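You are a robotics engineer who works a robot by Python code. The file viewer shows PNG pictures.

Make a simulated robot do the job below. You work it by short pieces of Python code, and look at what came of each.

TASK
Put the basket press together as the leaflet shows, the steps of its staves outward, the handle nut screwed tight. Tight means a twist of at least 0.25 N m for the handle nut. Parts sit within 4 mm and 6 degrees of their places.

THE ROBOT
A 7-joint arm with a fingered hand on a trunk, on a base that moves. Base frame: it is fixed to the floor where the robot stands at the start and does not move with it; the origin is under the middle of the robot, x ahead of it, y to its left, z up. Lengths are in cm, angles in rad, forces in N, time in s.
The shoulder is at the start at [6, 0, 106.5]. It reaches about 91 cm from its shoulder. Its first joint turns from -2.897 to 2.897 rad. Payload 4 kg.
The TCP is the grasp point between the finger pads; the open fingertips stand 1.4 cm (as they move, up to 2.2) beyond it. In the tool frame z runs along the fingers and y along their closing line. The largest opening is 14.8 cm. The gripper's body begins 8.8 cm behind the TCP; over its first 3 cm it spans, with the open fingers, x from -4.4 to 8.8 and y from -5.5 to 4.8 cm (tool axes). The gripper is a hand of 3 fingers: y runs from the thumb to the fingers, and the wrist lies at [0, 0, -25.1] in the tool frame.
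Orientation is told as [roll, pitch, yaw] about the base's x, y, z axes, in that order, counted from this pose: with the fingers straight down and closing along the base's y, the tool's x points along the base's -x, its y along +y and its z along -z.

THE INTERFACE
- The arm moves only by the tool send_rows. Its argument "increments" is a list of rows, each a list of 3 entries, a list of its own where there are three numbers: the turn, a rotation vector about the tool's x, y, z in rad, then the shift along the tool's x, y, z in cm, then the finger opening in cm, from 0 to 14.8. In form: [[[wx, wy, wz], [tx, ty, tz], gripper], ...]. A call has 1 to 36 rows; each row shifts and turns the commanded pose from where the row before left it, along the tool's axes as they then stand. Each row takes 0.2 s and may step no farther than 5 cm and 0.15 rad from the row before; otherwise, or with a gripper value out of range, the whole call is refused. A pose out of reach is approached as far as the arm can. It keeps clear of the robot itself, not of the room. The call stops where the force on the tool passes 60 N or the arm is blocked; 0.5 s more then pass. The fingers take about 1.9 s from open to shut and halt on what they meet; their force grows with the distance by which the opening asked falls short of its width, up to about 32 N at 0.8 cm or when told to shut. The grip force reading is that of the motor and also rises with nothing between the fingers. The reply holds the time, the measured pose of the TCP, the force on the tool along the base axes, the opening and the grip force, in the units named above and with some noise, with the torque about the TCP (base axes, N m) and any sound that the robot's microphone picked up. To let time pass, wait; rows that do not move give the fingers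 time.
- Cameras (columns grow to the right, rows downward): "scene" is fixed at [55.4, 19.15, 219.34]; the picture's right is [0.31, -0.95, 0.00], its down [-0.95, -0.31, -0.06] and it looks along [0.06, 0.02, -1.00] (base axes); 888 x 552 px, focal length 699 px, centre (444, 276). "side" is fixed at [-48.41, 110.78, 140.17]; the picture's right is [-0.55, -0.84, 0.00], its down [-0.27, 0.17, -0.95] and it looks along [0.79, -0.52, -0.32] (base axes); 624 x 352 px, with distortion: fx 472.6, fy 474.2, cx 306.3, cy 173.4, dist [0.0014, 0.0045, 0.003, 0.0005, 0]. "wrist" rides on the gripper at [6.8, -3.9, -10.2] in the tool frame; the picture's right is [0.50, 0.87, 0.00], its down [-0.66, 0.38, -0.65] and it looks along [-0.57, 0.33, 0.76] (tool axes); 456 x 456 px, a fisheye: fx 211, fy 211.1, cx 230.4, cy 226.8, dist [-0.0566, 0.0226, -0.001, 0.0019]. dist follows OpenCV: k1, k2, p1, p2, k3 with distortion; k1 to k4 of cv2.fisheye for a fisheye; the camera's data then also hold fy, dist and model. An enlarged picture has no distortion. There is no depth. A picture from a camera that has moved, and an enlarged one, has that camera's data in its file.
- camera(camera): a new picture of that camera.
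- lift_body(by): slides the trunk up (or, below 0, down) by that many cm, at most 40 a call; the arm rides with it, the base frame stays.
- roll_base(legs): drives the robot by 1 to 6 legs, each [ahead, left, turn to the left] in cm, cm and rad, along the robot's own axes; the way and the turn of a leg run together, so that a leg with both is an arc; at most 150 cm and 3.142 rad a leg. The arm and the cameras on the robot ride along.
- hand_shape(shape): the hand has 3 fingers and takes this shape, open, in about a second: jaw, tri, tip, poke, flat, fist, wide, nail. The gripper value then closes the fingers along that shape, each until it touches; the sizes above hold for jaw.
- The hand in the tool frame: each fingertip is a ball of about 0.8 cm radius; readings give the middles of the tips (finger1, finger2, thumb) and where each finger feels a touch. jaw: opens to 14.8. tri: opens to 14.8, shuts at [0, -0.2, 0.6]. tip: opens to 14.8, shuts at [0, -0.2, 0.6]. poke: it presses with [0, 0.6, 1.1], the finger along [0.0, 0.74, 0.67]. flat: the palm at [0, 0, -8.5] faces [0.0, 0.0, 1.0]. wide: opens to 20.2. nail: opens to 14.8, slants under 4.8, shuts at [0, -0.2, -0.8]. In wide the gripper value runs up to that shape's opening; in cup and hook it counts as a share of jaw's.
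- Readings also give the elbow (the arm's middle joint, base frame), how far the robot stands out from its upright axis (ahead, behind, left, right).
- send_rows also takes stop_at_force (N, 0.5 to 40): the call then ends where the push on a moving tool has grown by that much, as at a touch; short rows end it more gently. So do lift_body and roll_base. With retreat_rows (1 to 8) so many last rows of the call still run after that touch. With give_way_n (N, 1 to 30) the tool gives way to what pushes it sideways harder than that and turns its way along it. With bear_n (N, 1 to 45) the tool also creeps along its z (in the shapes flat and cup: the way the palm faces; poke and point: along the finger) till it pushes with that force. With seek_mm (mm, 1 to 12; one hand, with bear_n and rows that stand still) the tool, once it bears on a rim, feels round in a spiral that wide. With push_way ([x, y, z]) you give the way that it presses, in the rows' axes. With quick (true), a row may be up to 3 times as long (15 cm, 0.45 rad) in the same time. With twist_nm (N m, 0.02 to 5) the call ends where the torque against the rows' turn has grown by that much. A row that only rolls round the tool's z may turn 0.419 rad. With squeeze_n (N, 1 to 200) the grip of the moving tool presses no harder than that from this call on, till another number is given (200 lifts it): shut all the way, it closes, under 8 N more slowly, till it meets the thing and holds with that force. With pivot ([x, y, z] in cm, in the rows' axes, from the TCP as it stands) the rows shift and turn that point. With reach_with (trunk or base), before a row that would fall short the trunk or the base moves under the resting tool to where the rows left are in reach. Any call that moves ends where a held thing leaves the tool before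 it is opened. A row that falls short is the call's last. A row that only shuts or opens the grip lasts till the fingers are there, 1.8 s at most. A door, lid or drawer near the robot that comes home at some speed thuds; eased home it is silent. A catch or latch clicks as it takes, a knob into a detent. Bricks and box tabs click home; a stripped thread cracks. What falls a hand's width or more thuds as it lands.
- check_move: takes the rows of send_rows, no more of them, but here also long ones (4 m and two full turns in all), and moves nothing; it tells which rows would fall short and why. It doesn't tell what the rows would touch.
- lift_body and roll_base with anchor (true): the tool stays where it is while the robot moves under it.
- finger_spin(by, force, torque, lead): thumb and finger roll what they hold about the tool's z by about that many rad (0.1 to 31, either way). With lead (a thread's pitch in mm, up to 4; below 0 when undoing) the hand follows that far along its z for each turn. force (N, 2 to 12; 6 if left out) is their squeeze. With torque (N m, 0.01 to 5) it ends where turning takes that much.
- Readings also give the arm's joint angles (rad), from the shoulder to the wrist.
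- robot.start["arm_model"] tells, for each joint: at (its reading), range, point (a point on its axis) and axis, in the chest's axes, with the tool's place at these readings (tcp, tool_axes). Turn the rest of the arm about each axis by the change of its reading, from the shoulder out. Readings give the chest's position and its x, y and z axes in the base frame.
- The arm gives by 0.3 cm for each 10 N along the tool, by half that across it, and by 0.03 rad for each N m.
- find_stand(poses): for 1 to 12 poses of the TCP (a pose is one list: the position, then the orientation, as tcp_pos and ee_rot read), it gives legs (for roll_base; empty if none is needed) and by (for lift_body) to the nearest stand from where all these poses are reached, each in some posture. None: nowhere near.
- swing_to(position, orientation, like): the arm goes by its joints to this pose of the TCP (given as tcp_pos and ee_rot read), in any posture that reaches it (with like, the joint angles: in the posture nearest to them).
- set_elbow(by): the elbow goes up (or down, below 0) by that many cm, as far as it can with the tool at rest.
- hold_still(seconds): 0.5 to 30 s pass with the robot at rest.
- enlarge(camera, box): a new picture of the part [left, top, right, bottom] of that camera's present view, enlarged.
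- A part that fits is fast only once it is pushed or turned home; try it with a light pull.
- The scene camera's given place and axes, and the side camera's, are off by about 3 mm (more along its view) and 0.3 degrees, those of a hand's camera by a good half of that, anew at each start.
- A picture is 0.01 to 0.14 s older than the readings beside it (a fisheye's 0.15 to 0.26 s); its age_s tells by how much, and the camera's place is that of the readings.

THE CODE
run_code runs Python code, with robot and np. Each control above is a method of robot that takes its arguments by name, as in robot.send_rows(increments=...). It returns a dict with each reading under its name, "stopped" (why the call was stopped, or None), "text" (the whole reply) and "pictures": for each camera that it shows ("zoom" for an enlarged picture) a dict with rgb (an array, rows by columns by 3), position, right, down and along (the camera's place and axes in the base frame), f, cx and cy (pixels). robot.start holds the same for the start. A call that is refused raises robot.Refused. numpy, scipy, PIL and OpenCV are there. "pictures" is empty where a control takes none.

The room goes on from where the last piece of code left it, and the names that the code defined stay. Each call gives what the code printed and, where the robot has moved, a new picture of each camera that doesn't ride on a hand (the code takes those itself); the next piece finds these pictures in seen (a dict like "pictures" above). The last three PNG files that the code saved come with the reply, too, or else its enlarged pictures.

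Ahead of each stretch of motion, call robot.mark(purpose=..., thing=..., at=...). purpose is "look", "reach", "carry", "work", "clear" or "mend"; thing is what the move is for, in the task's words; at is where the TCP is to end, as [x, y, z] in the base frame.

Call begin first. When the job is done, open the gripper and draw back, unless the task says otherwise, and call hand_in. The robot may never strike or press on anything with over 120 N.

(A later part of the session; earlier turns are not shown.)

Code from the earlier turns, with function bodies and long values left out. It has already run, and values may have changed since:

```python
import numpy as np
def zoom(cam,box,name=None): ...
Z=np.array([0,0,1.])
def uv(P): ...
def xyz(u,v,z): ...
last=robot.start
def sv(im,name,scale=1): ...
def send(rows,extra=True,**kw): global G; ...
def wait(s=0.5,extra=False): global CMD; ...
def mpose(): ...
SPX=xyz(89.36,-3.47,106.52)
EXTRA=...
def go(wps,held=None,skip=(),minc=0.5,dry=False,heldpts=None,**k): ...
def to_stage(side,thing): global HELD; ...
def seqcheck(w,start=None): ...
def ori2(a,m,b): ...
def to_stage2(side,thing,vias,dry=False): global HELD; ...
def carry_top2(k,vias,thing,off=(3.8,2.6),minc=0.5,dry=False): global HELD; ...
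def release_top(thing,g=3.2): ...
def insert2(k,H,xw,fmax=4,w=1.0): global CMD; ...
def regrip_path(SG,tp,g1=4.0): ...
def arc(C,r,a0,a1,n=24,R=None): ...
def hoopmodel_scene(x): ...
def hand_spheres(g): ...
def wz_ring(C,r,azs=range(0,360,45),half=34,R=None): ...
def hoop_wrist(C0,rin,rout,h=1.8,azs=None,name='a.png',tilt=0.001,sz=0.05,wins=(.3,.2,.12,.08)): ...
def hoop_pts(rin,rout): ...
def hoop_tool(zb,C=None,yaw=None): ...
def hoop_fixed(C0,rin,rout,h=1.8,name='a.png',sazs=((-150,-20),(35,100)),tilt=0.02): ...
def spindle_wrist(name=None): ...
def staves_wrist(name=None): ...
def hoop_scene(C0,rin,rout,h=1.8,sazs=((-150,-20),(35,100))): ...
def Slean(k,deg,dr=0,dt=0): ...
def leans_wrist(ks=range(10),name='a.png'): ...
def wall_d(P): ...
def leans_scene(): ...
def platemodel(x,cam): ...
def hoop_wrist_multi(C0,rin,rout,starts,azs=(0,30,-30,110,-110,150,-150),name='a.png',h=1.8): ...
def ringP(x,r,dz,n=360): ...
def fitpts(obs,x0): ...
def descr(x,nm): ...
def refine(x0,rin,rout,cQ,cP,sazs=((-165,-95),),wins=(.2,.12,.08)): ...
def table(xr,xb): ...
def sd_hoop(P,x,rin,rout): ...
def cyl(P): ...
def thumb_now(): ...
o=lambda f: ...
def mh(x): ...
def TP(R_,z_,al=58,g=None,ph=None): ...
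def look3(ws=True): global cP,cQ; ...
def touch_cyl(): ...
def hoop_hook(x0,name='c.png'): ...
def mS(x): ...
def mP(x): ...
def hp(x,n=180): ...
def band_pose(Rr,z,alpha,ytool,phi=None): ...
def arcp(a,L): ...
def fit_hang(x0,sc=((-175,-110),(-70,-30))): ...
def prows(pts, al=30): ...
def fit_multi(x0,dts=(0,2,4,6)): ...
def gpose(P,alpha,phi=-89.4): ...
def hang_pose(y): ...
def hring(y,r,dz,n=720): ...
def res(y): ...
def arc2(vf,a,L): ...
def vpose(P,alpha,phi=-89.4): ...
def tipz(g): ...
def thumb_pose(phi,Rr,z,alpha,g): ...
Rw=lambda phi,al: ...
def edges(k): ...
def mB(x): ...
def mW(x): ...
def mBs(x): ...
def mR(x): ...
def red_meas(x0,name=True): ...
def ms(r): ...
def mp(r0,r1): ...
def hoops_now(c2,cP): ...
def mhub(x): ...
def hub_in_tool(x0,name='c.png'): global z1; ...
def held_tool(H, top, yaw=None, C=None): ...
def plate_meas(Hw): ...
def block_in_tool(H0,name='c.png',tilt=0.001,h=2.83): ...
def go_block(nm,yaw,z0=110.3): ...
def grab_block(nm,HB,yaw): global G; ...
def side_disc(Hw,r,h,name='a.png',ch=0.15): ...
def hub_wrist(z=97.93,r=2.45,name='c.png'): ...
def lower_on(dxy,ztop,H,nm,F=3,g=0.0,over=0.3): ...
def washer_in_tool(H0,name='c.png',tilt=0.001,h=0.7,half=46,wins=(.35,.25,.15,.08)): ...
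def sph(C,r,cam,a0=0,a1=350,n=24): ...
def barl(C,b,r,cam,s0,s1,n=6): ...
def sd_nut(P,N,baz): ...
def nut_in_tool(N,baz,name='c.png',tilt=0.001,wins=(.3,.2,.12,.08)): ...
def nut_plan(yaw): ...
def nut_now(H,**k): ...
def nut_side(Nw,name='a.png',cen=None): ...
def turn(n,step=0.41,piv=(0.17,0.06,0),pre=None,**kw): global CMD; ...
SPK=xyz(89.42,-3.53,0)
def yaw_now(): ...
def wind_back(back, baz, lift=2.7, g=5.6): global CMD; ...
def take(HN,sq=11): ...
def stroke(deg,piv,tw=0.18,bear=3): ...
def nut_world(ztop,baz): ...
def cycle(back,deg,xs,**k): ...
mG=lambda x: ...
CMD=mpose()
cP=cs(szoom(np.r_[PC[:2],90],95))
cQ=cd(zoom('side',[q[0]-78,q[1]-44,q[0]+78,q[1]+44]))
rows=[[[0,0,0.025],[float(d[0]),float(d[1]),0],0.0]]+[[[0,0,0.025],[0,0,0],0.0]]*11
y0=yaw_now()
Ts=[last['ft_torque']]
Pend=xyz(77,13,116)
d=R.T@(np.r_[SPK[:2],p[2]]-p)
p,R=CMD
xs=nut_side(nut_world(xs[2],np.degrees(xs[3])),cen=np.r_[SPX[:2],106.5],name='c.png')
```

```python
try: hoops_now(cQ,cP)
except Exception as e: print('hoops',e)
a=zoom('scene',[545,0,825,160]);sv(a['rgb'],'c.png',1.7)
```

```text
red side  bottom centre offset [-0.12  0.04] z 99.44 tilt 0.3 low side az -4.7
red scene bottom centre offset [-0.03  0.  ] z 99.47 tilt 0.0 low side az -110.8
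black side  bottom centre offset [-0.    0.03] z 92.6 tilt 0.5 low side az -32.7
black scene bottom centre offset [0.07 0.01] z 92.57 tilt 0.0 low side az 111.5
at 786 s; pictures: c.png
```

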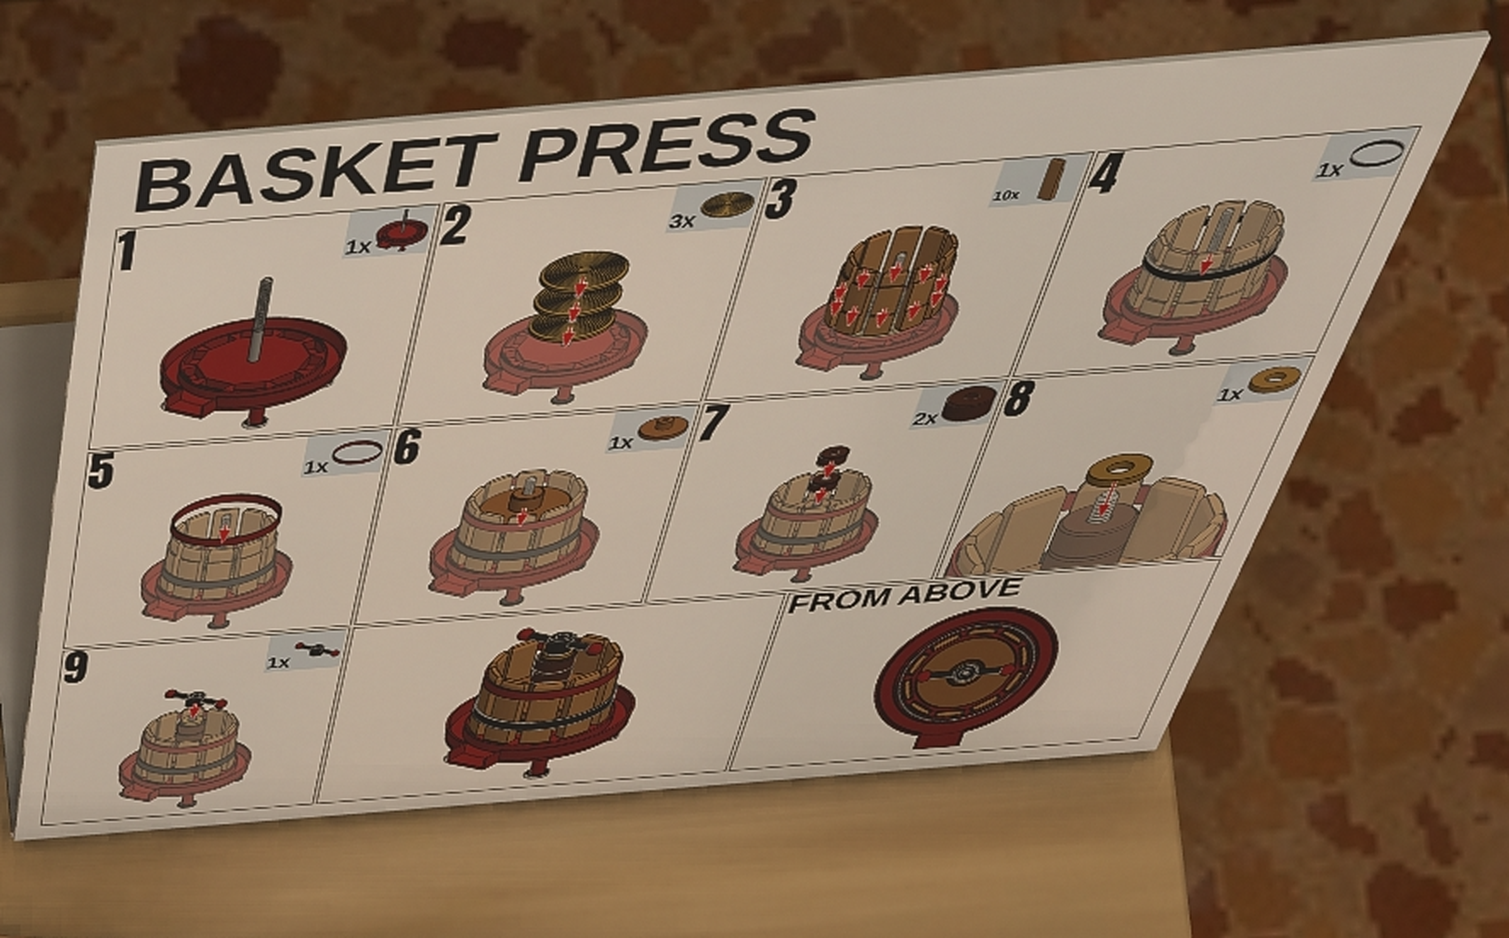

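```python
print(leans_scene());print(last['gripper_width'],last['contact_force'],uv(mpose()[0]))
```

```text
[-1.6, -1.8, -1.5, 0.2, -0.5, 0.3, -0.3, 0.1, -1.0, -1.5]
8.83 [-0.2, 0.4, -0.2] [ 77.13  13.17 116.  ]
at 786 s; pictures: 2503_zoom.png, 2504_zoom.png, 2505_zoom.png
```

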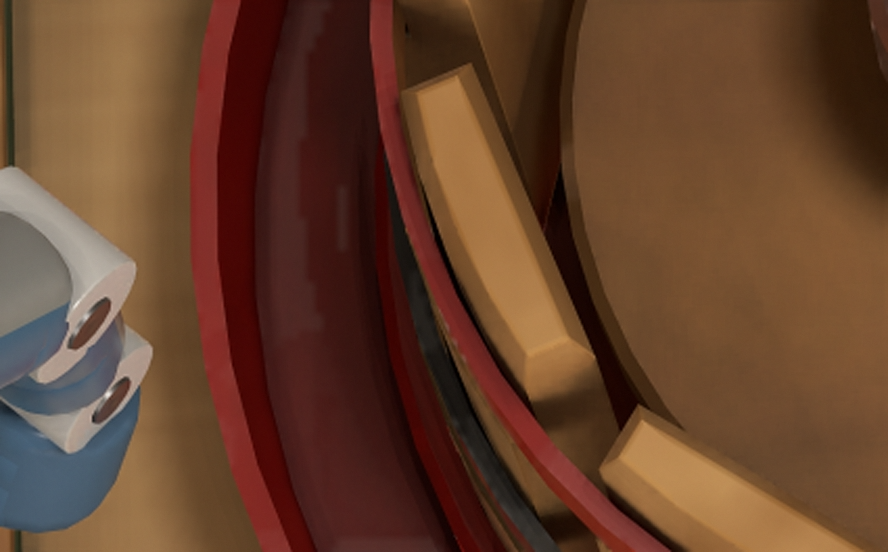

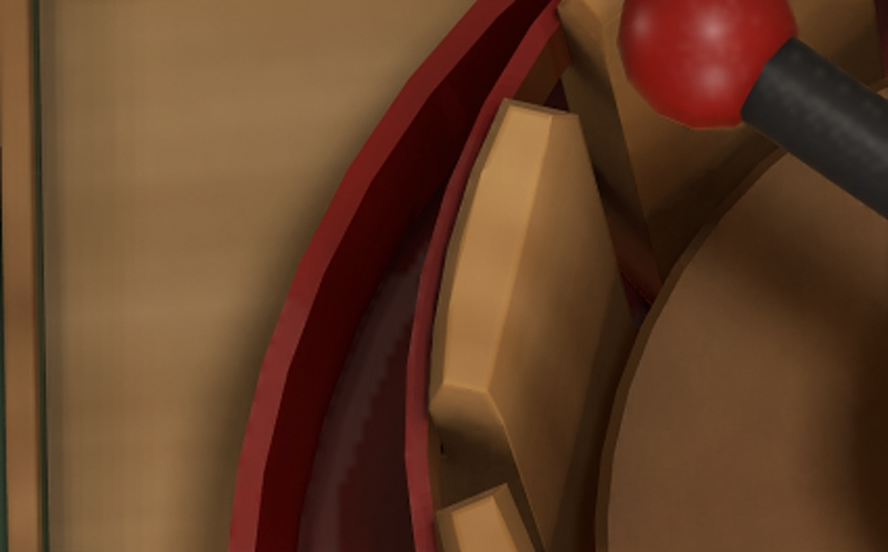

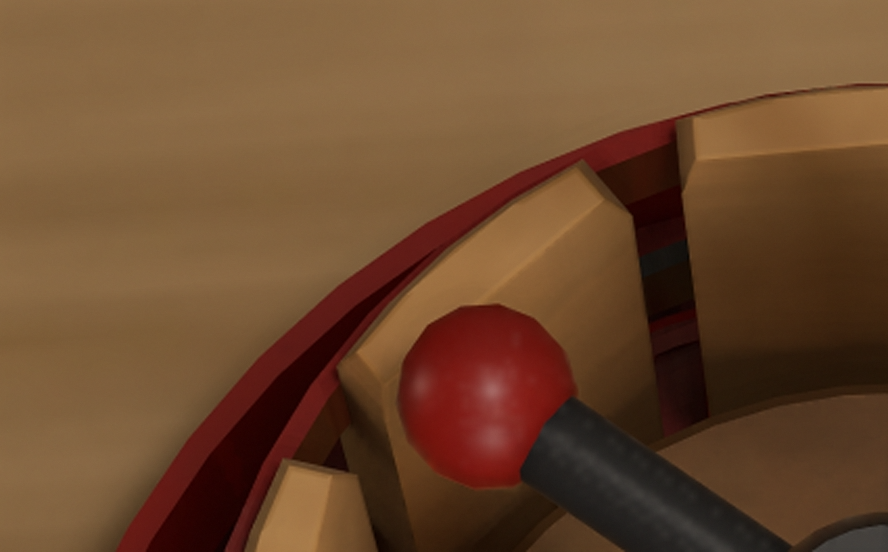

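Request:
hand_in()

```text
Handed in.
```

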